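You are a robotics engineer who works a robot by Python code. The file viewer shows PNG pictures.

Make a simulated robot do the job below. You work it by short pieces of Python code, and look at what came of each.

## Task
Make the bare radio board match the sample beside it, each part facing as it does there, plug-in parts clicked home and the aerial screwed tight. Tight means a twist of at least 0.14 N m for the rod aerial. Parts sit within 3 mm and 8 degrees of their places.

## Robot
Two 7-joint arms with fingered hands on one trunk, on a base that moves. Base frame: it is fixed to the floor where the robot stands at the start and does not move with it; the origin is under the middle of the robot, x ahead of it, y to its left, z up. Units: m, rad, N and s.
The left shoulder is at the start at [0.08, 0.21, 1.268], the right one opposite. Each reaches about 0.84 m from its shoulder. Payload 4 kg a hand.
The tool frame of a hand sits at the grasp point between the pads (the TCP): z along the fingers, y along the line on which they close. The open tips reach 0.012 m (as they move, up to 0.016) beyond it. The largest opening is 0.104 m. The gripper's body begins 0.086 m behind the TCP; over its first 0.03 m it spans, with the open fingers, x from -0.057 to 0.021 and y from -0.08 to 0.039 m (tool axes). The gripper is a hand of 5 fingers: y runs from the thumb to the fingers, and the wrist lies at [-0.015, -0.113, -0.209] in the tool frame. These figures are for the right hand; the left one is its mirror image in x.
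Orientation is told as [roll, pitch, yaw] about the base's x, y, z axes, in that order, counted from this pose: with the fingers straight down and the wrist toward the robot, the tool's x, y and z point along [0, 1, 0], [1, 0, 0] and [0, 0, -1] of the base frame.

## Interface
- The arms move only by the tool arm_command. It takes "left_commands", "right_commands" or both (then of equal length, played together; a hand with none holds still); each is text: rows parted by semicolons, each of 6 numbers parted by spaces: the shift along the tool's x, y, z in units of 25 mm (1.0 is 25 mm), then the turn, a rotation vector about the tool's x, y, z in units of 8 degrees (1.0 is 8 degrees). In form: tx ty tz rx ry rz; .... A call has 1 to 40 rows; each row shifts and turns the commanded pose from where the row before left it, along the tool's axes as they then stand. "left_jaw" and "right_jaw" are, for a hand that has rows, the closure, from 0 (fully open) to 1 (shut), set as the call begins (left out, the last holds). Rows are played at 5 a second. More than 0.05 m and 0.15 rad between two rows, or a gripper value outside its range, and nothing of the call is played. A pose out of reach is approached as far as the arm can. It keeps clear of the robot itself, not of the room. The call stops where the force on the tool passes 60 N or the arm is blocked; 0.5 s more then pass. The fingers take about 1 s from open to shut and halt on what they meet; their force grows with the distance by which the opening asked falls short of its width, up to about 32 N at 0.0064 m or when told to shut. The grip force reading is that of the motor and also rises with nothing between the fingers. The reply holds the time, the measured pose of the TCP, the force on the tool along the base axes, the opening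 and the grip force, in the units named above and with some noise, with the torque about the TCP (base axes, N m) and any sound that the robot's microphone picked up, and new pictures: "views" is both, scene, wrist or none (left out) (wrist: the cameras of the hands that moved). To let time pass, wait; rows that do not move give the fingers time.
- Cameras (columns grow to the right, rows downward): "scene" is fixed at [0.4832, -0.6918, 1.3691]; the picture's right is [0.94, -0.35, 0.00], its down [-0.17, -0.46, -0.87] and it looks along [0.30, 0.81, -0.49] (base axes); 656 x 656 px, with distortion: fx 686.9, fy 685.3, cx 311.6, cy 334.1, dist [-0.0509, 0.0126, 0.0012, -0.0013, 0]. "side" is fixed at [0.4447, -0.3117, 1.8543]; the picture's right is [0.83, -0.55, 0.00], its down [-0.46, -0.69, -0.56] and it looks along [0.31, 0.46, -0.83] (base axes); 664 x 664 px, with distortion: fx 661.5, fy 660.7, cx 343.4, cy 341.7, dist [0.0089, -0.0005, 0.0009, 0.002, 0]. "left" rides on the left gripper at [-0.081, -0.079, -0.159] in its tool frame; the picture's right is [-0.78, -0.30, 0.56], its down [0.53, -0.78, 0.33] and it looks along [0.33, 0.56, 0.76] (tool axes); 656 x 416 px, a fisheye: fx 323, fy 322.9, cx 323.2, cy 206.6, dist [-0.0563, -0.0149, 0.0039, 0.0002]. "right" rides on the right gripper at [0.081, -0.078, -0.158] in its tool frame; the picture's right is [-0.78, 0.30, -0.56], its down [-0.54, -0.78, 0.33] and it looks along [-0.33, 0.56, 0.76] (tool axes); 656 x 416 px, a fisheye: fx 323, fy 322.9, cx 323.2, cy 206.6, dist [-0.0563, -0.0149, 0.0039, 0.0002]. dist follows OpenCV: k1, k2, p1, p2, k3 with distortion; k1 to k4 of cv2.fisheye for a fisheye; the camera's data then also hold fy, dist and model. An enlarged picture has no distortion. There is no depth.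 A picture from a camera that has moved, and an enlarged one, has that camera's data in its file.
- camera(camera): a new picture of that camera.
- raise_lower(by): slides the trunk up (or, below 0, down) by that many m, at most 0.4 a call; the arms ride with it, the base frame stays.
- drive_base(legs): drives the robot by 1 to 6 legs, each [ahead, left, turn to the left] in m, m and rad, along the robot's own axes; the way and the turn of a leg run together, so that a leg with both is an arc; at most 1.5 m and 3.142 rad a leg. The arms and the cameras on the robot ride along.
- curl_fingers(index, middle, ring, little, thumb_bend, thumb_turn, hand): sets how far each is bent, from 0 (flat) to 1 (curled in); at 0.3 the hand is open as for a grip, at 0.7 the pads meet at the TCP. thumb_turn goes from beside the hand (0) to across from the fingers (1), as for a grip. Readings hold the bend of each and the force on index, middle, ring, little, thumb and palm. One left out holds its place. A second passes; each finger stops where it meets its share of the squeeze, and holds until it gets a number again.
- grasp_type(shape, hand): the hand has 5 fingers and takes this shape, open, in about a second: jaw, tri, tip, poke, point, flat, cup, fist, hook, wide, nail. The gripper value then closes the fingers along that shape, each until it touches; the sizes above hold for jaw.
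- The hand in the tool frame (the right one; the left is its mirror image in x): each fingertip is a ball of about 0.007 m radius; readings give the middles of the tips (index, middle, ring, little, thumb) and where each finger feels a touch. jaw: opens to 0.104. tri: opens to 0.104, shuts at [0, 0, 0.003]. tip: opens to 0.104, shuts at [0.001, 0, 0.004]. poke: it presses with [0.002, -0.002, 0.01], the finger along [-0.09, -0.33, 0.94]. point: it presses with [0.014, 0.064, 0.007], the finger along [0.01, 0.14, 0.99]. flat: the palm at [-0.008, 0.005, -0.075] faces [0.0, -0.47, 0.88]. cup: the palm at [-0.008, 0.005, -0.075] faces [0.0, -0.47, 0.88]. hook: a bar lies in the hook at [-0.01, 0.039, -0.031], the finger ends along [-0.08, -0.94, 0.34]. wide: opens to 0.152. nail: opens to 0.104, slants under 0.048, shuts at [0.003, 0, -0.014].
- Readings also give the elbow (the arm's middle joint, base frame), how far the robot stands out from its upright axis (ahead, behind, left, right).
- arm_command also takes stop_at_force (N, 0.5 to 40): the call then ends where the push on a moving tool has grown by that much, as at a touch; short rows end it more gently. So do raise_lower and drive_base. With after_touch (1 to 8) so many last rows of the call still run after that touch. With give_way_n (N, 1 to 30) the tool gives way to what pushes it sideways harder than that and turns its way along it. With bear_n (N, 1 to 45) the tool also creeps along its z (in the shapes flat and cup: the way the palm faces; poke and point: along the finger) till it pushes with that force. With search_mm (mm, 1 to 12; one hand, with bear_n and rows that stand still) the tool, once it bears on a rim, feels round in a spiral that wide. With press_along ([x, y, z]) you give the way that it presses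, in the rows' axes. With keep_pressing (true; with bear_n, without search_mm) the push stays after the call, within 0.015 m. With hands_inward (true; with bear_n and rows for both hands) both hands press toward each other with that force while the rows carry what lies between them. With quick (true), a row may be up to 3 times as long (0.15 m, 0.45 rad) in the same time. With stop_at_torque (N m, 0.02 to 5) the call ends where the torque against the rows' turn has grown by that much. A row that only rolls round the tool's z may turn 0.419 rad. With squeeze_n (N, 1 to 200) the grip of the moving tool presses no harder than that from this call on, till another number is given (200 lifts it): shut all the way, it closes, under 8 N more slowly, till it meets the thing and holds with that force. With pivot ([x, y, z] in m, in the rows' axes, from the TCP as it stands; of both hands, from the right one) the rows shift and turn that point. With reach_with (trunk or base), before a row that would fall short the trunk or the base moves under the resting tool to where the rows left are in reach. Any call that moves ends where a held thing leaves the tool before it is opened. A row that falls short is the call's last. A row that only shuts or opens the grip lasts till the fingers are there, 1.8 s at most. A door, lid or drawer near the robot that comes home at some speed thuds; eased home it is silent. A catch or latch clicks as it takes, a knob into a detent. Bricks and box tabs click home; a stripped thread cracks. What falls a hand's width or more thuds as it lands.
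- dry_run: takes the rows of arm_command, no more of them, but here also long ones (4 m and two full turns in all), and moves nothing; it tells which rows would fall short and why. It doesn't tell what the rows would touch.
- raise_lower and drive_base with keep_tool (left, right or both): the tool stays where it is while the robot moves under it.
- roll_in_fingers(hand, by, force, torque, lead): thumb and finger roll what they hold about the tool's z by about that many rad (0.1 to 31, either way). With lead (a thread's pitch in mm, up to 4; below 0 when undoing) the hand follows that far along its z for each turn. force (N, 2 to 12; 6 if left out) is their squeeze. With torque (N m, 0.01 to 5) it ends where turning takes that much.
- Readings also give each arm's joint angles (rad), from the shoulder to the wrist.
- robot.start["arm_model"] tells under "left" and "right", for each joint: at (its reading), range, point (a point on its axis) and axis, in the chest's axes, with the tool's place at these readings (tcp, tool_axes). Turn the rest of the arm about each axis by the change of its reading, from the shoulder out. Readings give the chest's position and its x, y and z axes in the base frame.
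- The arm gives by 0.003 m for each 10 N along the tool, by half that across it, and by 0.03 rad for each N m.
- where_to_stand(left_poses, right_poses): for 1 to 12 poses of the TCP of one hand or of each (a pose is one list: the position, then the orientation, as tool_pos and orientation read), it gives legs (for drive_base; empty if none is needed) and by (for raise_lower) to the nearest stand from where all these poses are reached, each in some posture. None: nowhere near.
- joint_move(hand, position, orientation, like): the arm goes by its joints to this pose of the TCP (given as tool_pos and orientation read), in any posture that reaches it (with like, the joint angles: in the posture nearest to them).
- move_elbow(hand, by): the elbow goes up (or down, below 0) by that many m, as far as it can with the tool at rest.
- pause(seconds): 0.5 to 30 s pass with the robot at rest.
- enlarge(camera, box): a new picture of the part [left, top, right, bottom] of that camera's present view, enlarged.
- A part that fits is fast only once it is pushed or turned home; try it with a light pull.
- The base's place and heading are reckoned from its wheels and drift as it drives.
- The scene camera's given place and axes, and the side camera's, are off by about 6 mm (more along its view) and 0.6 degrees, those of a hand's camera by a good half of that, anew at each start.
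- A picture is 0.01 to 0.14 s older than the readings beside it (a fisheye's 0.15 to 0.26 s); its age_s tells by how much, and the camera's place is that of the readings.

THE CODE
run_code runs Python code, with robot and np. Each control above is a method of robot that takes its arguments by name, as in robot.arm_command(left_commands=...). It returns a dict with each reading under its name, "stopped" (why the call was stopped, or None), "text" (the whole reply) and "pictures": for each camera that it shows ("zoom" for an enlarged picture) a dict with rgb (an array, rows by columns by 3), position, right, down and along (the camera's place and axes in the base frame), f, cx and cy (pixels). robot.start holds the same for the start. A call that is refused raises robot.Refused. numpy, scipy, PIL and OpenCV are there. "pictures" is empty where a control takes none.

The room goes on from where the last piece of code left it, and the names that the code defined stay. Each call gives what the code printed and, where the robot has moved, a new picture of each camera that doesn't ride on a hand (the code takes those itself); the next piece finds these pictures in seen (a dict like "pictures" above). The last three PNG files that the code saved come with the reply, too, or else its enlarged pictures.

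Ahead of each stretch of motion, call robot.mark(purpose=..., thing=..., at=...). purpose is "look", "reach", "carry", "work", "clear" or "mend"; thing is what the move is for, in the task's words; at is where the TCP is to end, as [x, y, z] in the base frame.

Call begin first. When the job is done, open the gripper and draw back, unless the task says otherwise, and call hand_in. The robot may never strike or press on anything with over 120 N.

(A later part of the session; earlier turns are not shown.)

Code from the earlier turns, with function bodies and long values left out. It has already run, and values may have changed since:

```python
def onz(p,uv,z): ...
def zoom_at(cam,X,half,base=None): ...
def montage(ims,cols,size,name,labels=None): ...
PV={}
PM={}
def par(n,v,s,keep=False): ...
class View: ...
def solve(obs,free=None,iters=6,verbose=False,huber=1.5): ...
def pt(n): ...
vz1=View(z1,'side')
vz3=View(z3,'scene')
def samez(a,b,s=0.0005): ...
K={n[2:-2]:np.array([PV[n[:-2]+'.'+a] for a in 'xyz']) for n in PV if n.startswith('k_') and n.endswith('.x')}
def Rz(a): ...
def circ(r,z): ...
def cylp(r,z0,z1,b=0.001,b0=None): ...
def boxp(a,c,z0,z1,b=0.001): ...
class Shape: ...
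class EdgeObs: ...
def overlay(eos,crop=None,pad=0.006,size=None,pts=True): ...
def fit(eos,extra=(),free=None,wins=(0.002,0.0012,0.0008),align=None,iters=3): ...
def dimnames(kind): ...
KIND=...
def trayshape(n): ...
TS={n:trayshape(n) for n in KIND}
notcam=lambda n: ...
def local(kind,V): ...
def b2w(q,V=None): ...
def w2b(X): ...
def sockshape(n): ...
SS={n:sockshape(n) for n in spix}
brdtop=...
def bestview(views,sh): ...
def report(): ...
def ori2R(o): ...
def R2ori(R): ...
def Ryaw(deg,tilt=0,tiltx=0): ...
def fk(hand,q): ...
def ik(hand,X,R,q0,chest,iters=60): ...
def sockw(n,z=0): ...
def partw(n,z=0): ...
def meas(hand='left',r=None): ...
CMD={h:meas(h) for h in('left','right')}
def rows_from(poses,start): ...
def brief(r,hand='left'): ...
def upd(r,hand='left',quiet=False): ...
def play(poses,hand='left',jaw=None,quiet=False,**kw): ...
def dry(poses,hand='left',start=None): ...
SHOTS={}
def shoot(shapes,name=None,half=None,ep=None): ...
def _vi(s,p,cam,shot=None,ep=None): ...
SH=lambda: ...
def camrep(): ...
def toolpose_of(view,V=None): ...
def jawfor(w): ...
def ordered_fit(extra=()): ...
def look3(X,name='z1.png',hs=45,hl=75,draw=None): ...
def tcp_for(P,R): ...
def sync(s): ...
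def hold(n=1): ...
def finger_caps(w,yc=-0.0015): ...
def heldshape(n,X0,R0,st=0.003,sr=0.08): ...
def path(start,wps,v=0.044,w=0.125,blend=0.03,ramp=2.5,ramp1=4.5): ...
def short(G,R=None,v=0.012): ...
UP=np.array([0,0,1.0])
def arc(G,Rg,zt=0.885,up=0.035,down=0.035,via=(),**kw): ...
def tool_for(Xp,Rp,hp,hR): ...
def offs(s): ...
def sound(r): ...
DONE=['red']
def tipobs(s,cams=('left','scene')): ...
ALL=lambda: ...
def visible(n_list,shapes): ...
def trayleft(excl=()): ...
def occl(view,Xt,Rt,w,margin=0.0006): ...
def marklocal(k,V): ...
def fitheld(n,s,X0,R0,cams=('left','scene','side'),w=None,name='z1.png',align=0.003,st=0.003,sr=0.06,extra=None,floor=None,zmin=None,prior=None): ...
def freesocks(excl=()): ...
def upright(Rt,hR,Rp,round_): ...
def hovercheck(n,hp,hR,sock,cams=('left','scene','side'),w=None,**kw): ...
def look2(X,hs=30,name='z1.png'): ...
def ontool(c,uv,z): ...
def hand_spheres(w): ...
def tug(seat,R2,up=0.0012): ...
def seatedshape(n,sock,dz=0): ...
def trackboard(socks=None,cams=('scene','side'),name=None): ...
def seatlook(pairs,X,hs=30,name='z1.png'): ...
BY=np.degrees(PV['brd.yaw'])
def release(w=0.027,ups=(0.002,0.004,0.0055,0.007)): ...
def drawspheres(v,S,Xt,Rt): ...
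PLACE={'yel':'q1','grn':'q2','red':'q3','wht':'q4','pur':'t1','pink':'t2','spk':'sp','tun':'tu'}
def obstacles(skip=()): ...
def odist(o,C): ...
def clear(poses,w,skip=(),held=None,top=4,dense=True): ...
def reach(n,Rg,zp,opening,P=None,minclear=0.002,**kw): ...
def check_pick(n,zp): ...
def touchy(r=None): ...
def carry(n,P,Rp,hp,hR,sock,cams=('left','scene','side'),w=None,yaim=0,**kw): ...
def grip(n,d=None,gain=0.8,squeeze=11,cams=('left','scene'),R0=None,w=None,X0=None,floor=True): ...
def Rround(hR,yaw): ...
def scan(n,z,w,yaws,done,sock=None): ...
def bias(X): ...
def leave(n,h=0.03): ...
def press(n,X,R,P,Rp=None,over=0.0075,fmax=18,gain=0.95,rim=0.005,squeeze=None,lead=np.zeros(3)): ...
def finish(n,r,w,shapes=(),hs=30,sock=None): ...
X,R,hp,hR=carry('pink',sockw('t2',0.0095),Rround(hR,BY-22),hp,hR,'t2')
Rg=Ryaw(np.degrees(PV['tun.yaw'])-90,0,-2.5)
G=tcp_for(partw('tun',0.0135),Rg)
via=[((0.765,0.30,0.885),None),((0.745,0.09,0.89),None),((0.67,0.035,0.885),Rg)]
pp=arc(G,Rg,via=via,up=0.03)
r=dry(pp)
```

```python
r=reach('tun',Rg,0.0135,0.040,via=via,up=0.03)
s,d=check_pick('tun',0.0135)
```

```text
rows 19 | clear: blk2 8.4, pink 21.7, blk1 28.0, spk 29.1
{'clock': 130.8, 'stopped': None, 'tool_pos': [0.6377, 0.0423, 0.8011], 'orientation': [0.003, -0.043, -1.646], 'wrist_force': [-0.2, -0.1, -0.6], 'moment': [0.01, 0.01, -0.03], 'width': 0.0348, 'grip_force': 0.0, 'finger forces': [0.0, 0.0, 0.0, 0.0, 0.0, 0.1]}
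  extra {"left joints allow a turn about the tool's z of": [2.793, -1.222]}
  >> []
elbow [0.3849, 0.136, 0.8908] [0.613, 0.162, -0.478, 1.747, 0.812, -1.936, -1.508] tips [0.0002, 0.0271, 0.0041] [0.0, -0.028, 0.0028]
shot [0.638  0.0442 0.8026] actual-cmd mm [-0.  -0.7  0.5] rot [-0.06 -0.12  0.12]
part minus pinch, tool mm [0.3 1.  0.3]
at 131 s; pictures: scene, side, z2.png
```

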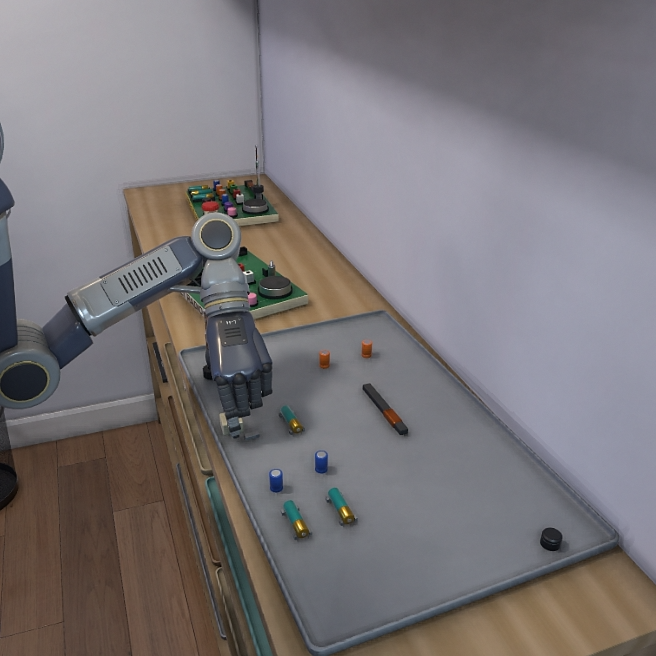

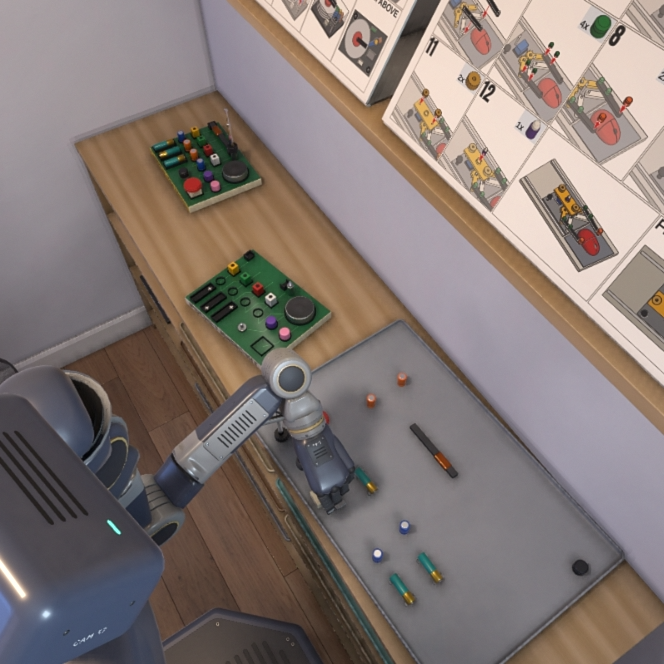

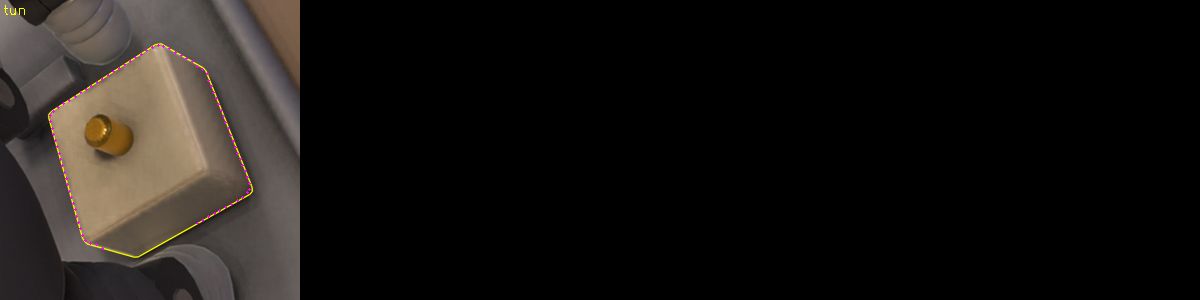

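```python
par('tsh.x',0,0.002);par('tsh.y',0,0.002);par('tsh.r',0.0024,0.001);par('tsh.h',0.007,0.002)
tsh=Shape('tsh',lambda V:(cylp(V['tsh.r'],V['tun.h'],V['tun.h']+V['tsh.h'],0.0009,0.00005)+[V['tsh.x'],V['tsh.y'],0])@Rz(V['tun.yaw']).T+partw('tun'),['tsh.x','tsh.y','tsh.r','tsh.h'])
es=[EdgeObs(e.v,tsh,step=0.0006) for e in ALL() if e.sh is TS['tun']]
fit(es,free=tsh.names,wins=(0.001,0.0007,0.0005)); print([round(PV[a]*1e3,2) for a in tsh.names])
# the sample
par('smp.x',0.846,0.02);par('smp.y',0.888,0.02);par('smp.yaw',np.radians(-2.7),0.05)
for a,uv in[('s1',((597,408),(615,474))),('s2',((241,549),(157,526))),('s3',((48,254),(67,337)))]: K[a]=onz(vz1.cal(),uv[0],PV['brd.z'])
PV['smp.x'],PV['smp.y']=((K['s1']+K['s3'])/2)[:2]; PM['smp.x'],PM['smp.y']=PV['smp.x'],PV['smp.y']
def s2w(q,V=None):
    V=V or PV; return np.asarray(q,float)@Rz(V['smp.yaw']).T+[V['smp.x'],V['smp.y'],V['brd.z']]
smptop=Shape('smp',lambda V:s2w(np.array([[sx*V['brd.a']/2,sy*V['brd.b']/2,0] for sx,sy in[(1,1),(1,-1),(-1,-1),(-1,1)]]),V),['smp.x','smp.y','smp.yaw'])
es=[EdgeObs(v,smptop,step=0.004) for v in(vz1,vz3)]; fit(es,free=smptop.names,wins=(0.003,0.002,0.001))
Z0={'knob':0.008,'dial':0.0195,'nut':0.028,'bat1':0.001,'bat2':0.001,'bat3':0.001}
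def sampshape(n):
    if n=='fer': return Shape(n,lambda V:s2w(local('fer',V)@Rz(np.pi/2).T+[0.0705,0.0487,V['z0.fer']],V),[par('z0.fer',0.005,0.004,True)])
    k=KIND[n]; zn=par('z0.'+k,Z0.get(n,0),0.003,True)
    return Shape(n,lambda V:s2w(local(k,V)+[V['s_'+PLACE[n]+'.x'],V['s_'+PLACE[n]+'.y'],V[zn]],V),[zn])
SMP={n:sampshape(n) for n in KIND}
es=[EdgeObs(v,SMP[n],keep=lambda p,N,X,n=n:X[:,2]>PV['brd.z']+0.0085) for v in(vz1,vz3) for n in KIND]
fit(es,free=lambda a:a.startswith('z0.'),wins=(0.0015,0.001,0.0007)); print({a:round(PV[a]*1e3,1) for a in PV if a.startswith('z0.')})
montage([overlay([e for e in es if e.v is v],pts=False,size=900) for v in(vz1,vz3)],2,900,'z1.png')
```

```text
[np.float64(0.11), np.float64(0.05), np.float64(2.82), np.float64(6.24)]
{'z0.cap': np.float64(0.0), 'z0.can': np.float64(0.0), 'z0.tr': np.float64(-0.1), 'z0.spk': np.float64(1.0), 'z0.knob': np.float64(6.1), 'z0.dial': np.float64(18.5), 'z0.nut': np.float64(28.2), 'z0.tun': np.float64(0.4), 'z0.bat': np.float64(2.0), 'z0.fer': np.float64(6.6)}
at 131 s; pictures: z1.png
```

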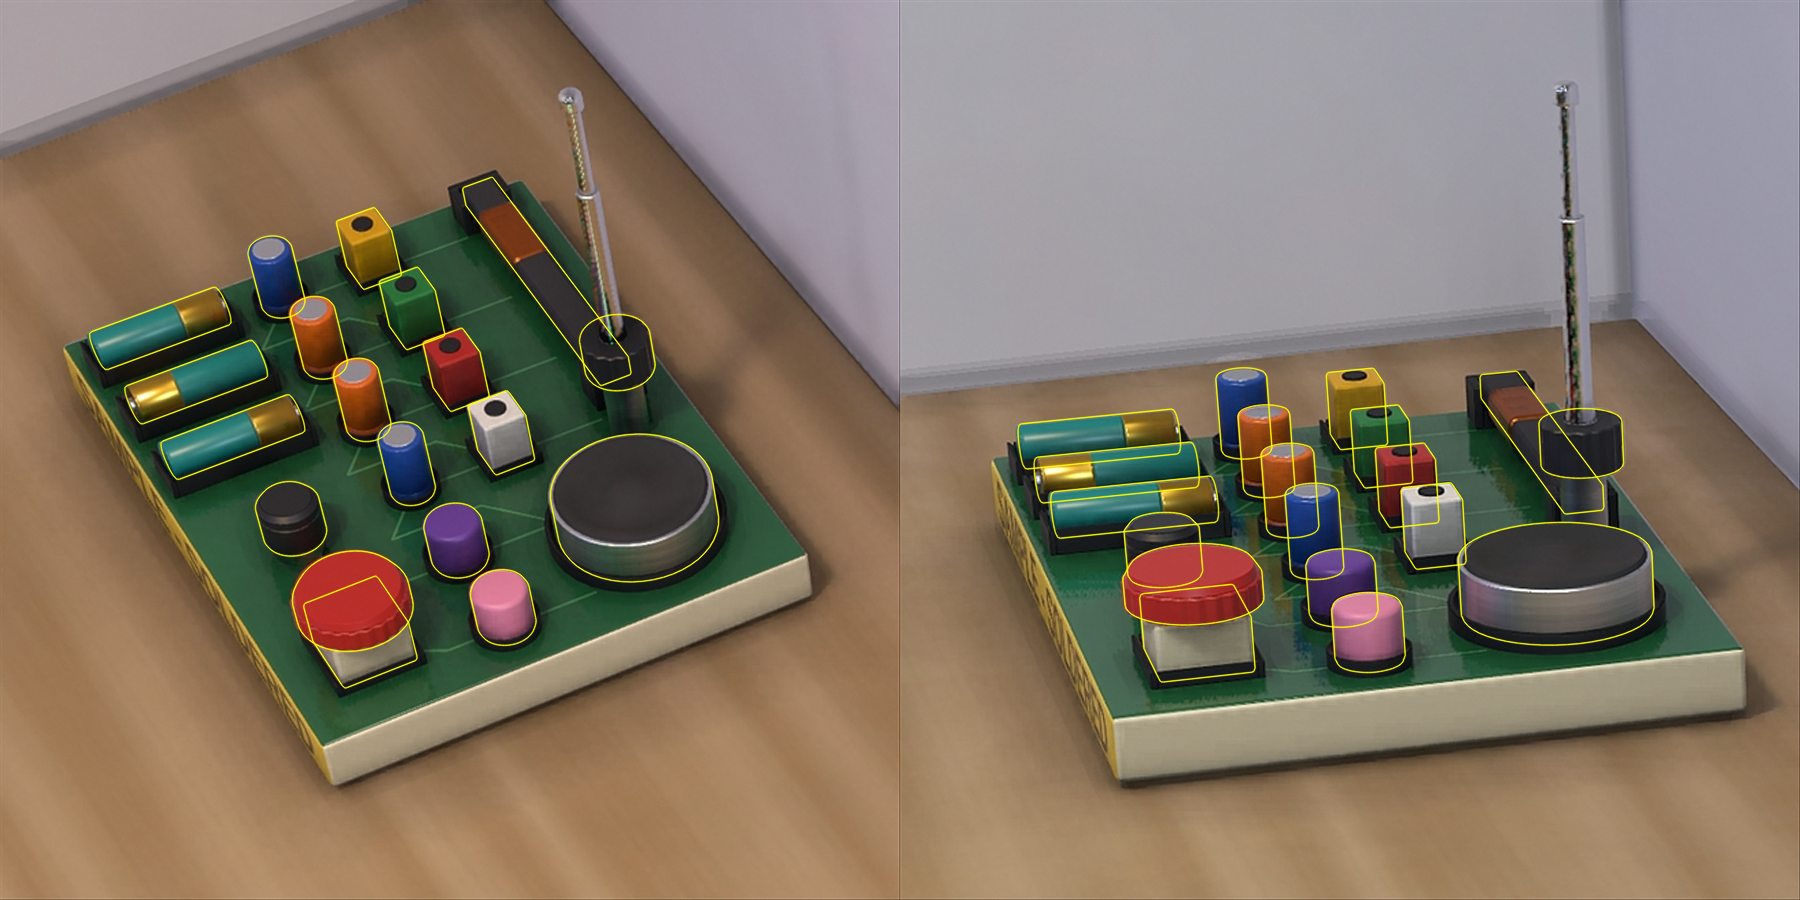

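```python
def hovercheck(n,hp,hR,sock,cams=('left','scene','side'),w=None,reg=None,**kw):
    shapes=visible(freesocks([sock]),SS)[:3]+visible([k for k in DONE if KIND[k] in('can','tr','cap')],{k:seatedshape(k,PLACE[k]) for k in DONE if k in PLACE})[:3]
    s=shoot(shapes if reg is None else reg); v=SHOTS[s]['view']
    for e in SHOTS[s]['eo'].values():
        if e.sh.name in KIND: e.keep=lambda p,N,X:X[:,2]>PV['brd.z']+0.0095; e.minG=0.8
    if len(SHOTS[s]['eo'])<3:
        def free_px(p,N,X):
            uv=v.proj(X); return (uv[:,0]>385)|((uv[:,1]<170)&(uv[:,0]>290))|((uv[:,1]>350)&(uv[:,0]>200))
        cs=brdtop.fn(PV); uv=v.proj(cs); ok=[i for i in range(4) if 330<uv[i,0]<625 and 15<uv[i,1]<405]
        for i in ok: SHOTS[s]['eo'][f'corner{i}']=EdgeObs(View(zoom_at('left',cs[i],70,v.cal()),'left',s),brdtop,keep=free_px,step=0.002)
    es=list(SHOTS[s]['eo'].values())
    if es:
        for e in es: e.align(0.003); e.find(0.0015); e.robust0=False
        solve(es,lambda a:a.startswith(s+'.'),3)
        for e in es: e.robust0=True
        fit(es,free=lambda a:a.startswith(s+'.'),wins=(0.001,0.0007))
        montage([overlay([e],e.sh is not brdtop,size=220,pad=0.005) for e in es],6,220,'z2.png',[e.sh.name for e in es])
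    Xt,Rt=offs(s)
    X,R,hp,hR=fitheld(n,s,Xt+Rt@hp,Rt@hR,cams=cams,w=w,extra=[SS[sock]] if sock in SS else None,**kw)
    if sock in SS: print('from socket (board axes, mm)',((w2b(X)-w2b(sockw(sock)))*1e3).round(2),'board yaw',round(np.degrees(PV['brd.yaw']),1))
    return X,R,hp,hR
hp,hR=grip('tun',squeeze=11,cams=('left','scene'))
RA=CMD['left'][1]; via=[((0.67,0.04,0.885),RA),((0.745,0.10,0.89),None),((0.735,0.30,0.885),None)]
X,R,hp,hR=carry('tun',sockw('tu',0.0095),Rz(PV['brd.yaw']),hp,hR,'tu',via=via)
```

```text
{'clock': 132.1, 'stopped': None, 'tool_pos': [0.6377, 0.0423, 0.8013], 'orientation': [0.003, -0.043, -1.646], 'wrist_force': [-0.2, 0.5, 0.1], 'moment': [0.04, 0.05, 0.01], 'width': 0.0227, 'grip_force': 10.9, 'finger forces': [10.3, 0.0, 0.0, 0.1, 10.3, 0.0]}
  extra {'left_mean force': [0.12, -0.22, 0.11], 'left_touch': [[0.0004, 0.0118, 0.0043], None, None, None, [-0.0003, -0.0161, 0.0024]], 'right_mean force': [-0.17, -0.08, 0.08], "left joints allow a turn about the tool's z of": [2.793, -1.222]}
  >> []
held tun base [0.6388 0.046  0.7857] tilt/yaw [-1.3 -0.6 -4.5] in tool mm [-0.2 -1.3 16. ] sd [0.12, 0.37, 0.26] [0.9, 0.7, 0.4]
shot [0.6388 0.0454 0.8018] actual-cmd mm [ 0.8  0.5 -0.3] rot [ 0.05 -0.15  0.18]
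rows 15 | clear: pink 25.5, potshaft 27.5, pur 28.1, blk2 34.5
{'clock': 135.6, 'stopped': None, 'tool_pos': [0.7051, 0.3552, 0.8274], 'orientation': [-0.008, -0.018, -1.369], 'wrist_force': [-0.3, 0.6, -0.1], 'moment': [-0.03, 0.01, -0.01], 'width': 0.0221, 'grip_force': 11.2, 'finger forces': [10.2, 0.1, 0.1, 0.0, 10.1, 0.0]}
  extra {'left_touch': [[0.0, 0.0131, 0.0038], None, None, None, [-0.0004, -0.0149, 0.0037]], "left joints allow a turn about the tool's z of": [1.396, -3.316]}
  >> []
elbow [0.4278, 0.3358, 1.0066] [1.22, 0.946, -0.93, 0.937, 1.353, -1.805, -1.791]
pinch shifted 0.0012500000000000002
shot [0.7056 0.356  0.8263] actual-cmd mm [-1.4 -0.6 -1.9] rot [ 0.05 -0.07 -0.12]
held tun base [0.705  0.3568 0.8115] tilt/yaw [-0.2  0.  10.9] in tool mm [-0.1 -1.2 15.4] sd [0.11, 0.17, 0.15] [0.7, 0.7, 0.5]
from socket (board axes, mm) [-0.48  0.42  9.37] board yaw 11.6
at 136 s; pictures: scene, side, z3.png, z2.png, z1.png
```

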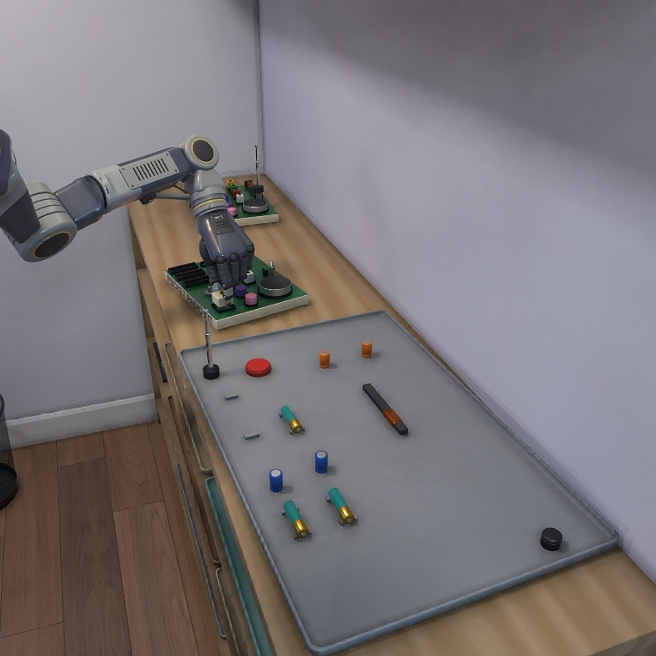

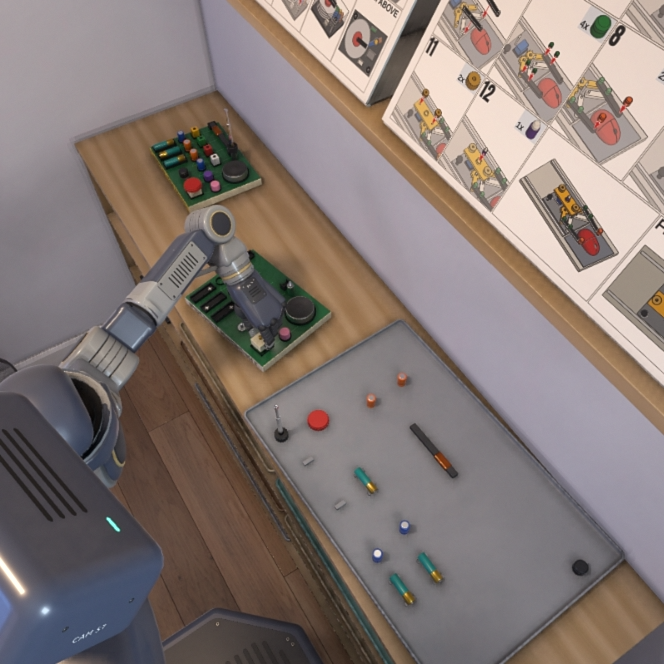

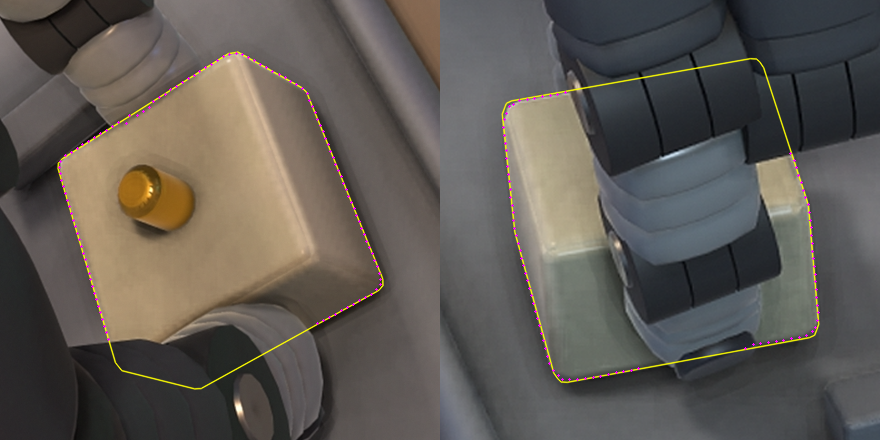

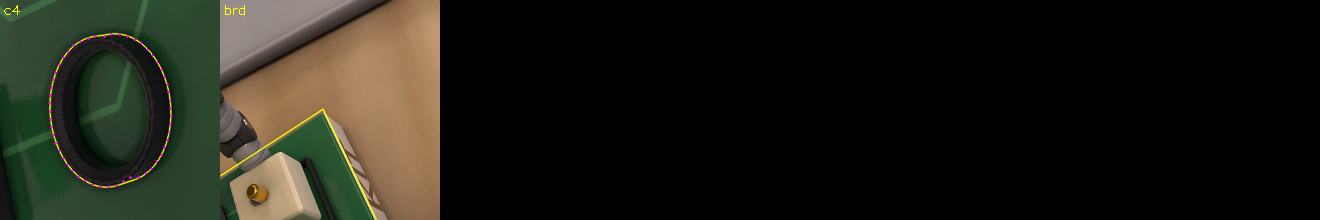

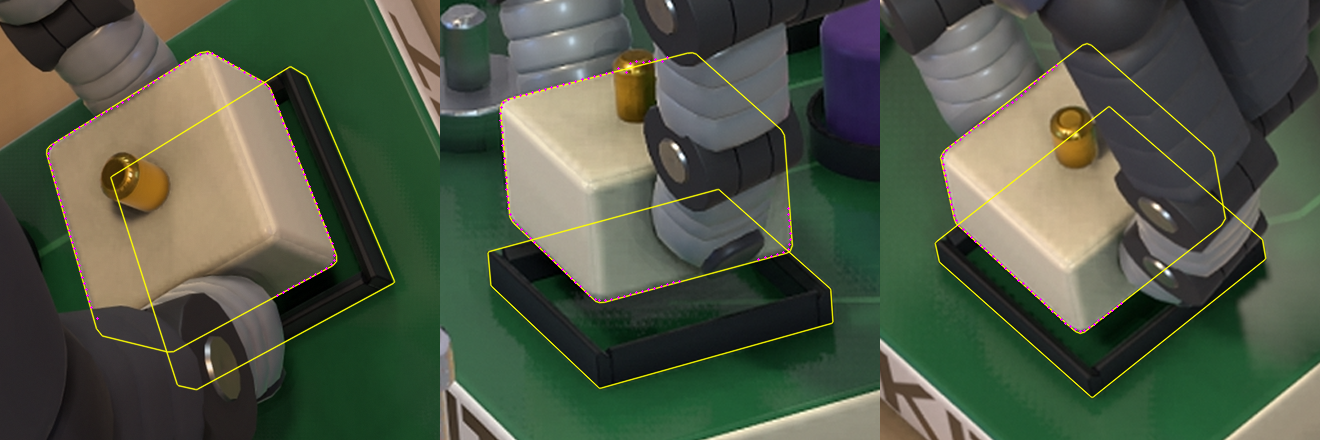

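```python
r=press('tun',X,R,sockw('tu'),Rz(PV['brd.yaw']),gain=0.6)
finish('tun',r,0.038)
if 'tun' in DONE:
    for y in(-78,-60,-45,-30):
        Rg=Ryaw(y,0,-2.5); G=tcp_for(partw('dial',0.009),Rg); print(y,clear(arc(G,Rg,up=0.03,zt=0.875)[1:],0.052,skip=['dial']))
    scan('dial',0.025,0.050,[-90,-70,-55,-40],[])
```

```text
{'clock': 137.9, 'stopped': None, 'tool_pos': [0.705, 0.3548, 0.8161], 'orientation': [-0.004, -0.019, -1.362], 'wrist_force': [-1.5, 1.4, 11.0], 'moment': [0.05, 0.01, -0.01], 'width': 0.0233, 'grip_force': 11.6, 'finger forces': [11.4, 0.0, 0.0, 0.0, 13.2, 0.0]}
  extra {'left_touch': [[0.0002, 0.0114, 0.003], None, None, None, [0.0002, -0.0156, 0.0022]], "left joints allow a turn about the tool's z of": [1.396, -3.491], 'heard': 'snap'}
  >> ['heard: snap']
seat z expected 0.8176 now 0.8161
released 0.0386 [0.0, 0.0, 0.0, 0.0, 0.0, 0.0] [-0.5, -0.5, 1.1] [0.7057, 0.3569, 0.8187] HEARD None 139.2
-78 tshaft 19.4, tun 20.3, potshaft 37.1, pur 38.1
-60 tshaft 19.5, tun 20.3, rod 34.7, nut 35.4
-45 tshaft 19.5, tun 20.2, rod 22.1, nut 25.8
-30 rod 9.9, nut 17.8, tshaft 19.7, tun 19.8
   dial -90 potshaft 18.5, pur 29.8, pink 34.0
   dial -70 potshaft 22.5, pink 23.8, pur 39.7
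   dial -55 pink 16.1, potshaft 28.9, pur 39.9
   dial -40 pink 9.3, pur 34.6, potshaft 36.5
at 139 s; pictures: scene, side, z1.png
```

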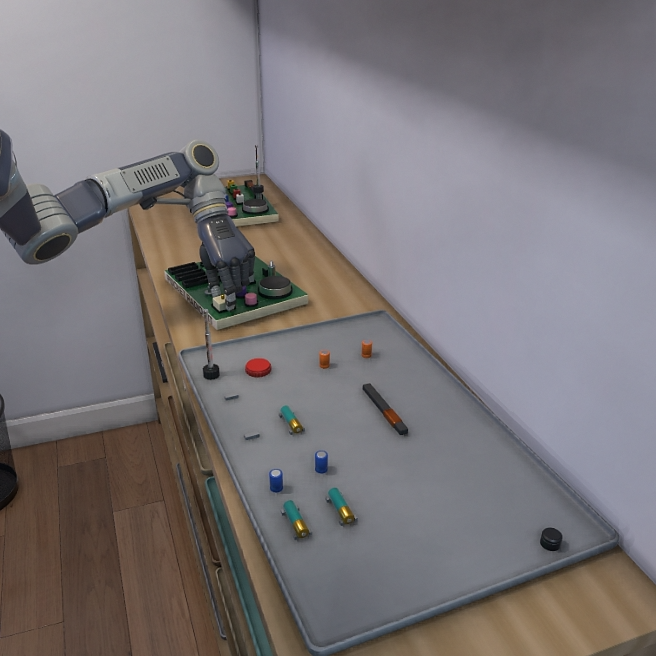

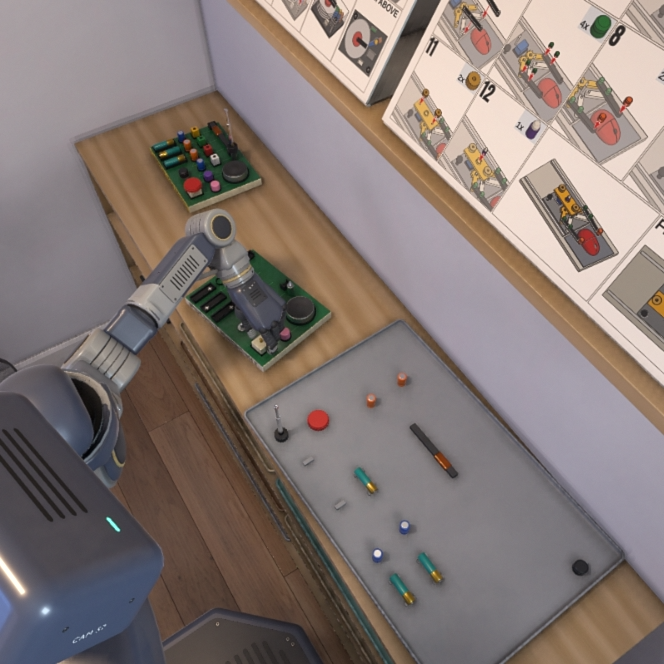

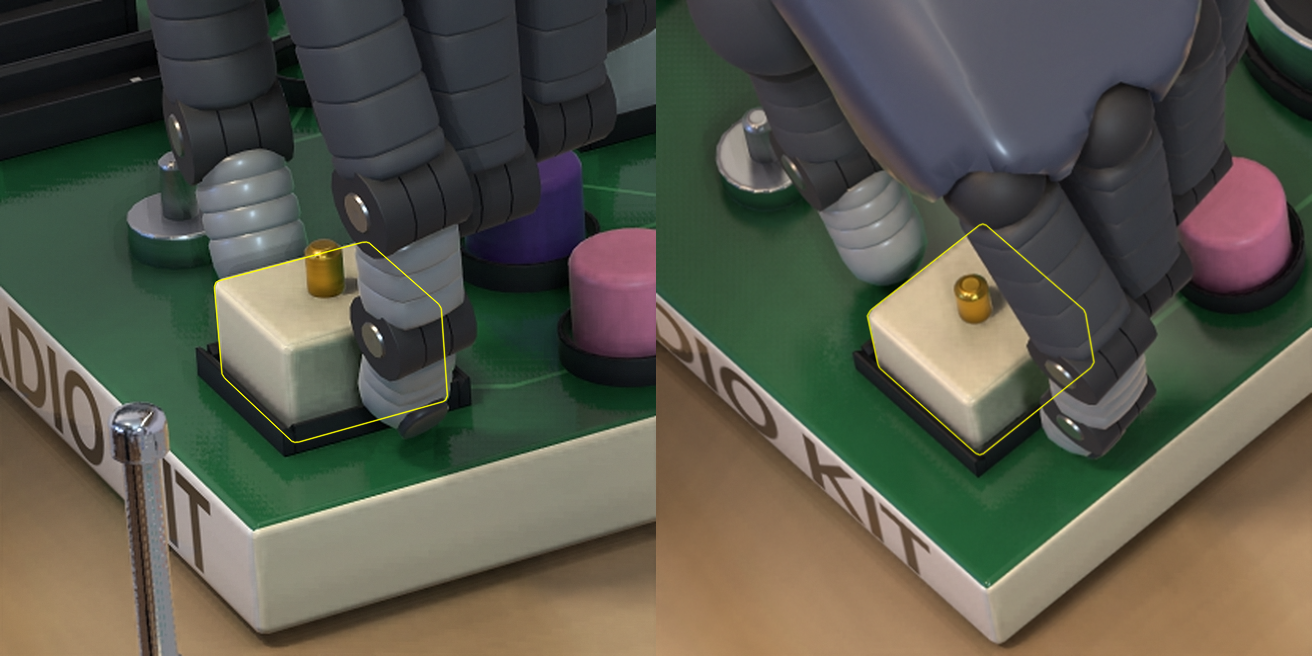

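```python
trackboard(cams=('scene',))
Rg=Ryaw(-62,0,-2.2)
r=reach('dial',Rg,0.0098,0.052,up=0.028,zt=0.868,down=0.03)
s,d=check_pick('dial',0.0085)
zs=look3(partw('dial',0.012),hs=36,hl=85)
```

```text
board moved mm/deg [-0.12 -0.47] 0.02
rows 10 | clear: tshaft 16.6, tun 18.2, potshaft 36.0, pur 37.0
{'clock': 141.6, 'stopped': None, 'tool_pos': [0.7112, 0.1676, 0.7977], 'orientation': [0.001, -0.032, -1.083], 'wrist_force': [0.7, -0.3, 1.9], 'moment': [0.05, 0.08, 0.0], 'width': 0.0511, 'grip_force': 0.1, 'finger forces': [0.0, 0.1, 0.0, 0.1, 2.3, 0.0]}
  extra {'left_touch': [None, None, None, None, [-0.0037, -0.0377, 0.0126]], "left joints allow a turn about the tool's z of": [2.443, -2.269]}
  >> []
elbow [0.3801, 0.2391, 0.9197] [1.312, 0.478, -1.089, 1.576, 1.072, -1.546, -1.19] tips [-0.0004, 0.0325, 0.004] [0.0005, -0.0336, 0.0029]
shot [0.7114 0.1683 0.7984] actual-cmd mm [-1.4 -1.4 -0.2] rot [ 0.09 -0.13  0.  ]
part minus pinch, tool mm [1.  0.6 1.1]
at 142 s; pictures: scene, side, z2.png, z1.png
```

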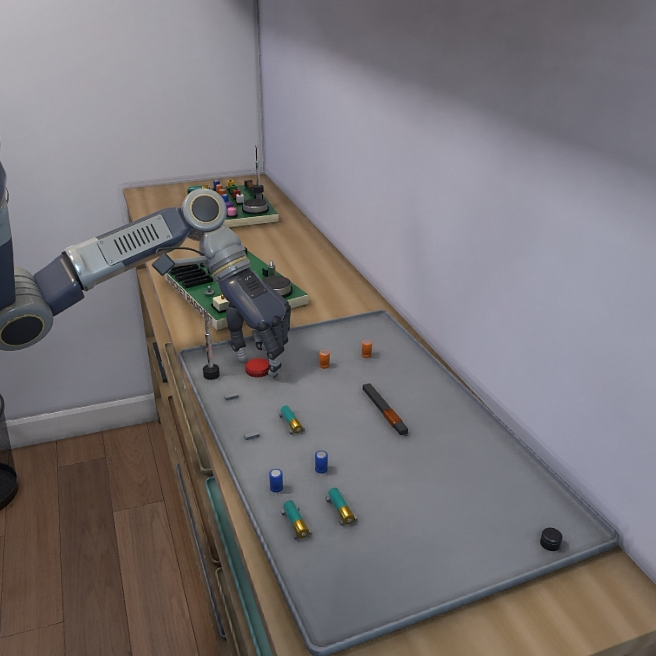

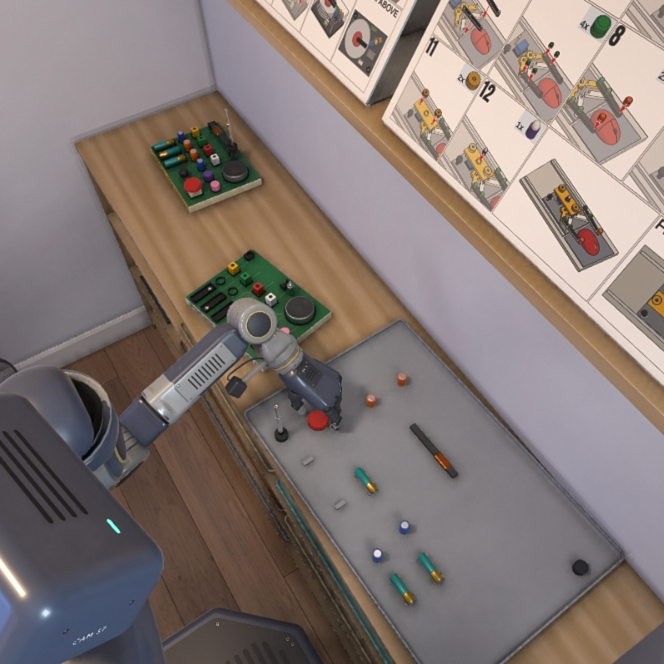

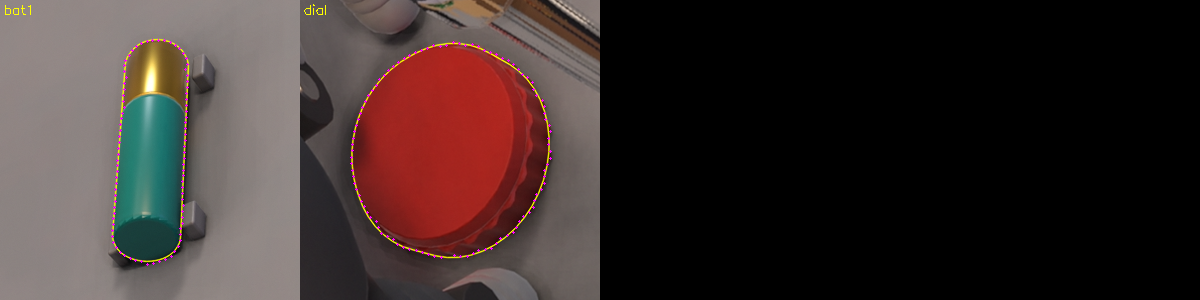

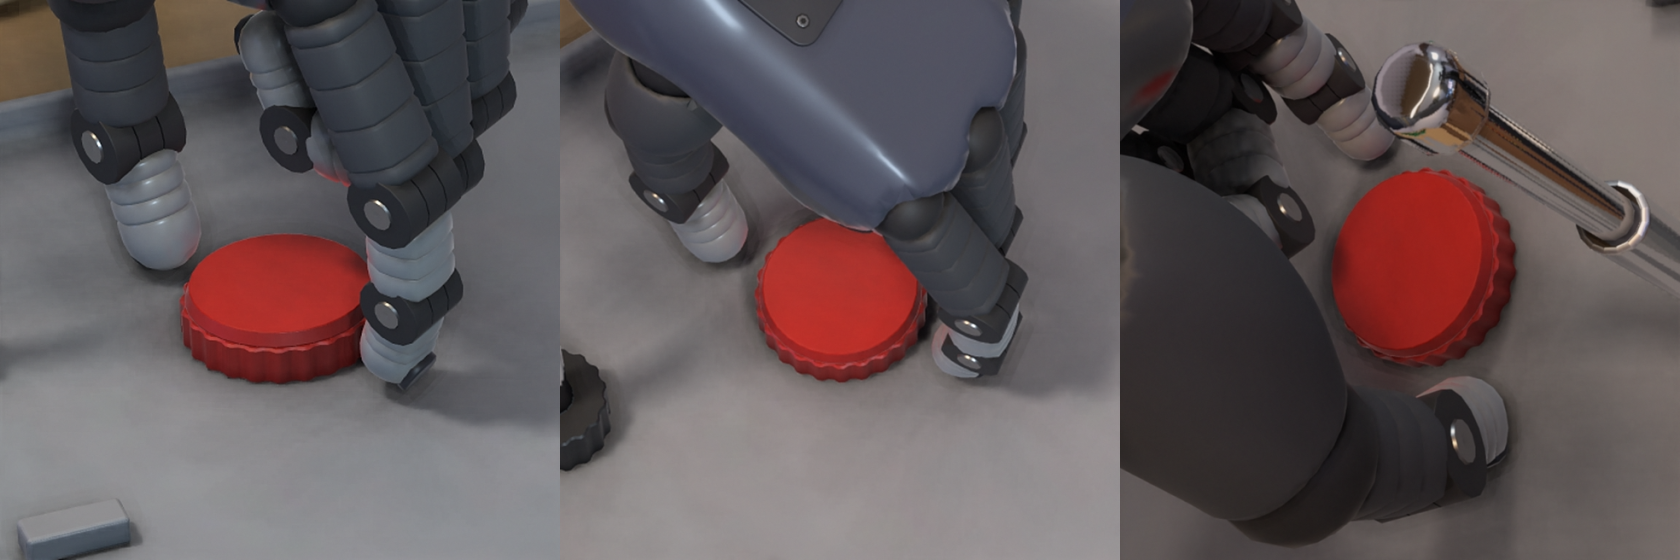

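```python
hp,hR=grip('dial',d=np.array([0.0008,0,-0.0009]),gain=1.0,squeeze=9)
zs=look3(partw('dial',0.012),hs=30,hl=75)
```

```text
{'clock': 143.6, 'stopped': None, 'tool_pos': [0.7119, 0.1688, 0.799], 'orientation': [0.002, -0.034, -1.082], 'wrist_force': [-0.4, 0.2, 1.3], 'moment': [-0.02, -0.03, 0.04], 'width': 0.0361, 'grip_force': 5.3, 'finger forces': [6.9, 0.1, 0.0, 0.1, 7.1, 0.1]}
  extra {'left_mean force': [0.19, 0.02, 0.27], 'left_touch': [[-0.0013, 0.019, 0.0052], None, None, None, [-0.0019, -0.0199, 0.0062]], 'right_mean force': [-0.01, 0.02, 0.12], "left joints allow a turn about the tool's z of": [2.443, -2.269]}
  >> []
held dial base [0.7119 0.1685 0.7857] tilt/yaw [-0.  -0.1 -0.4] in tool mm [-0.7 -0.4 13.5] sd [0.15, 0.26, 0.17] [0.5, 0.7, 3.0]
shot [0.7124 0.1689 0.7992] actual-cmd mm [-1.2 -1.1 -0.3] rot [ 0.16 -0.1   0.07]
at 144 s; pictures: scene, side, z3.png, z1.png
```

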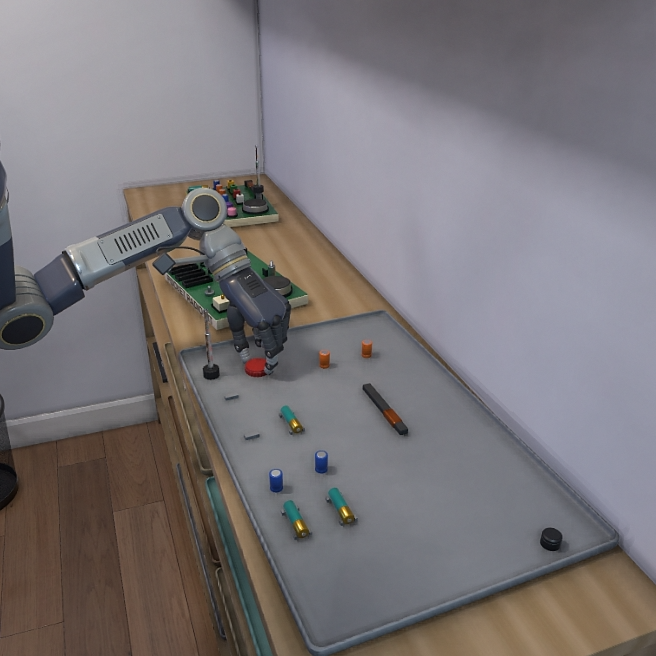

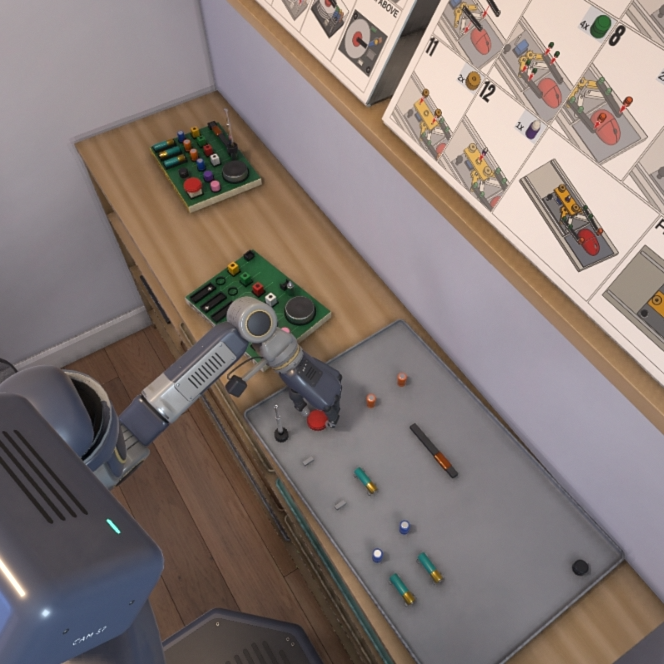

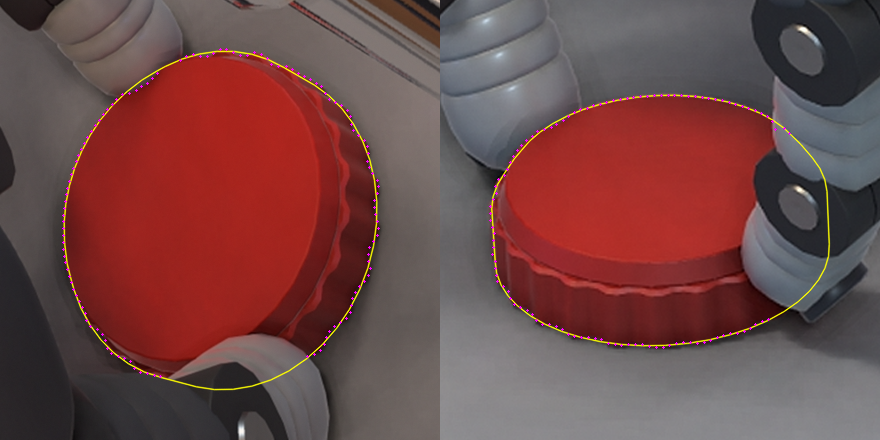

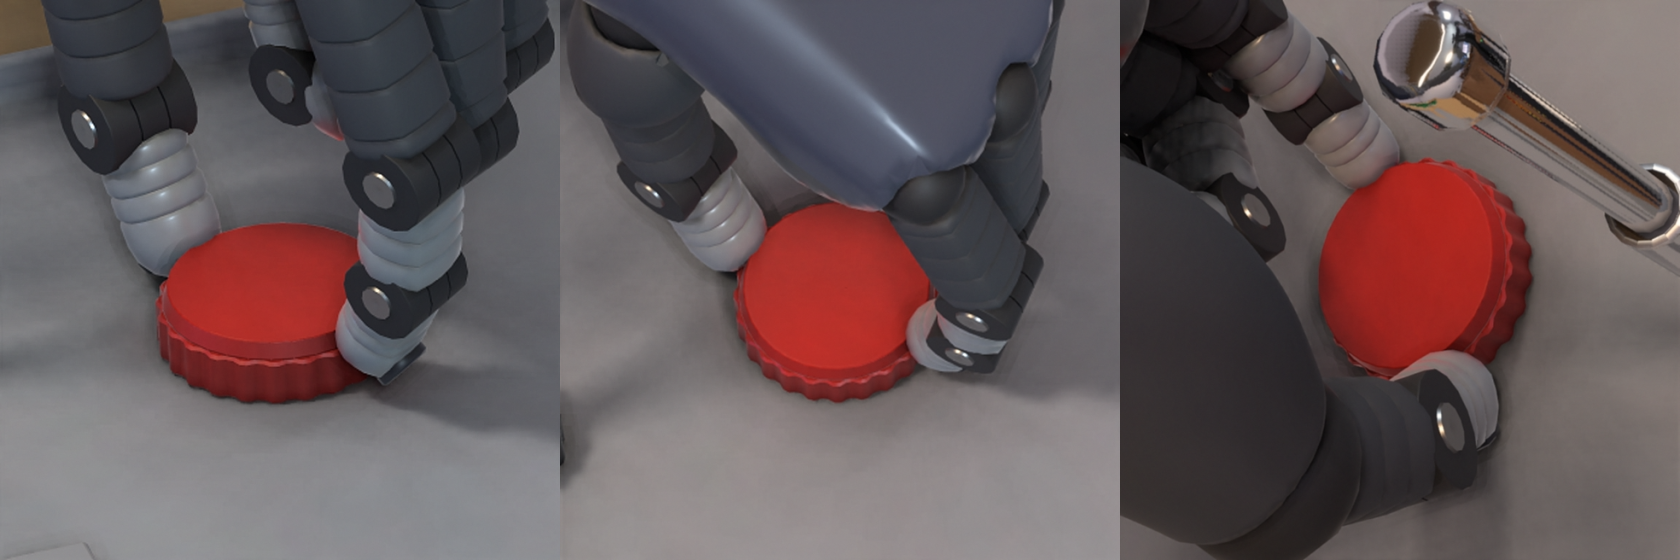

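```python
A,RA=CMD['left']
robot.mark(purpose='carry',thing='red dial',at=(sockw('tu',0.032)).round(4).tolist())
r=play([(A+UP*x,RA) for x in(0.003,0.008,0.012)]); sound(r); print(r['left_fingertips'][0],r['left_fingertips'][4])
s=shoot(visible(trayleft(['dial']),TS)[:2]); fit(list(SHOTS[s]['eo'].values()),free=lambda a:a.startswith(s+'.'),align=0.003); Xt,Rt=offs(s)
X,R,hp,hR=fitheld('dial',s,Xt+Rt@hp,Rt@hR)
```

```text
{'clock': 145.0, 'stopped': 'stopped in row 3 (left hand): the held thing left the tool; the commanded pose is now the measured one', 'tool_pos': [0.7119, 0.1693, 0.8112], 'orientation': [0.002, -0.034, -1.082], 'wrist_force': [-0.3, 0.8, -0.7], 'moment': [0.02, 0.03, 0.01], 'width': 0.0141, 'grip_force': 0.1, 'finger forces': [0.0, 0.1, 0.0, 0.0, 0.0, 0.0]}
  extra {"left joints allow a turn about the tool's z of": [2.443, -2.269], 'stopped in row 3 (left hand)': 'the held thing left the tool; the commanded pose is now the measured one'}
  >> ['stopped in row 3 (left hand): the held thing left the tool; the commanded pose is now the measured one']
[-0.0004, 0.0145, 0.0036] [0.0, -0.0167, 0.0032]
shot [0.7129 0.1687 0.8113] actual-cmd mm [ 1.  -0.6  0.1] rot [-0.05 -0.11 -0.05]
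held dial base [0.7125 0.1665 0.7946] tilt/yaw [-0.9 -5.1 -0.2] in tool mm [-1.8  0.6 16.6] sd [0.13, 0.18, 0.21] [0.7, 0.8, 2.8]
at 145 s; pictures: scene, side, z1.png
```

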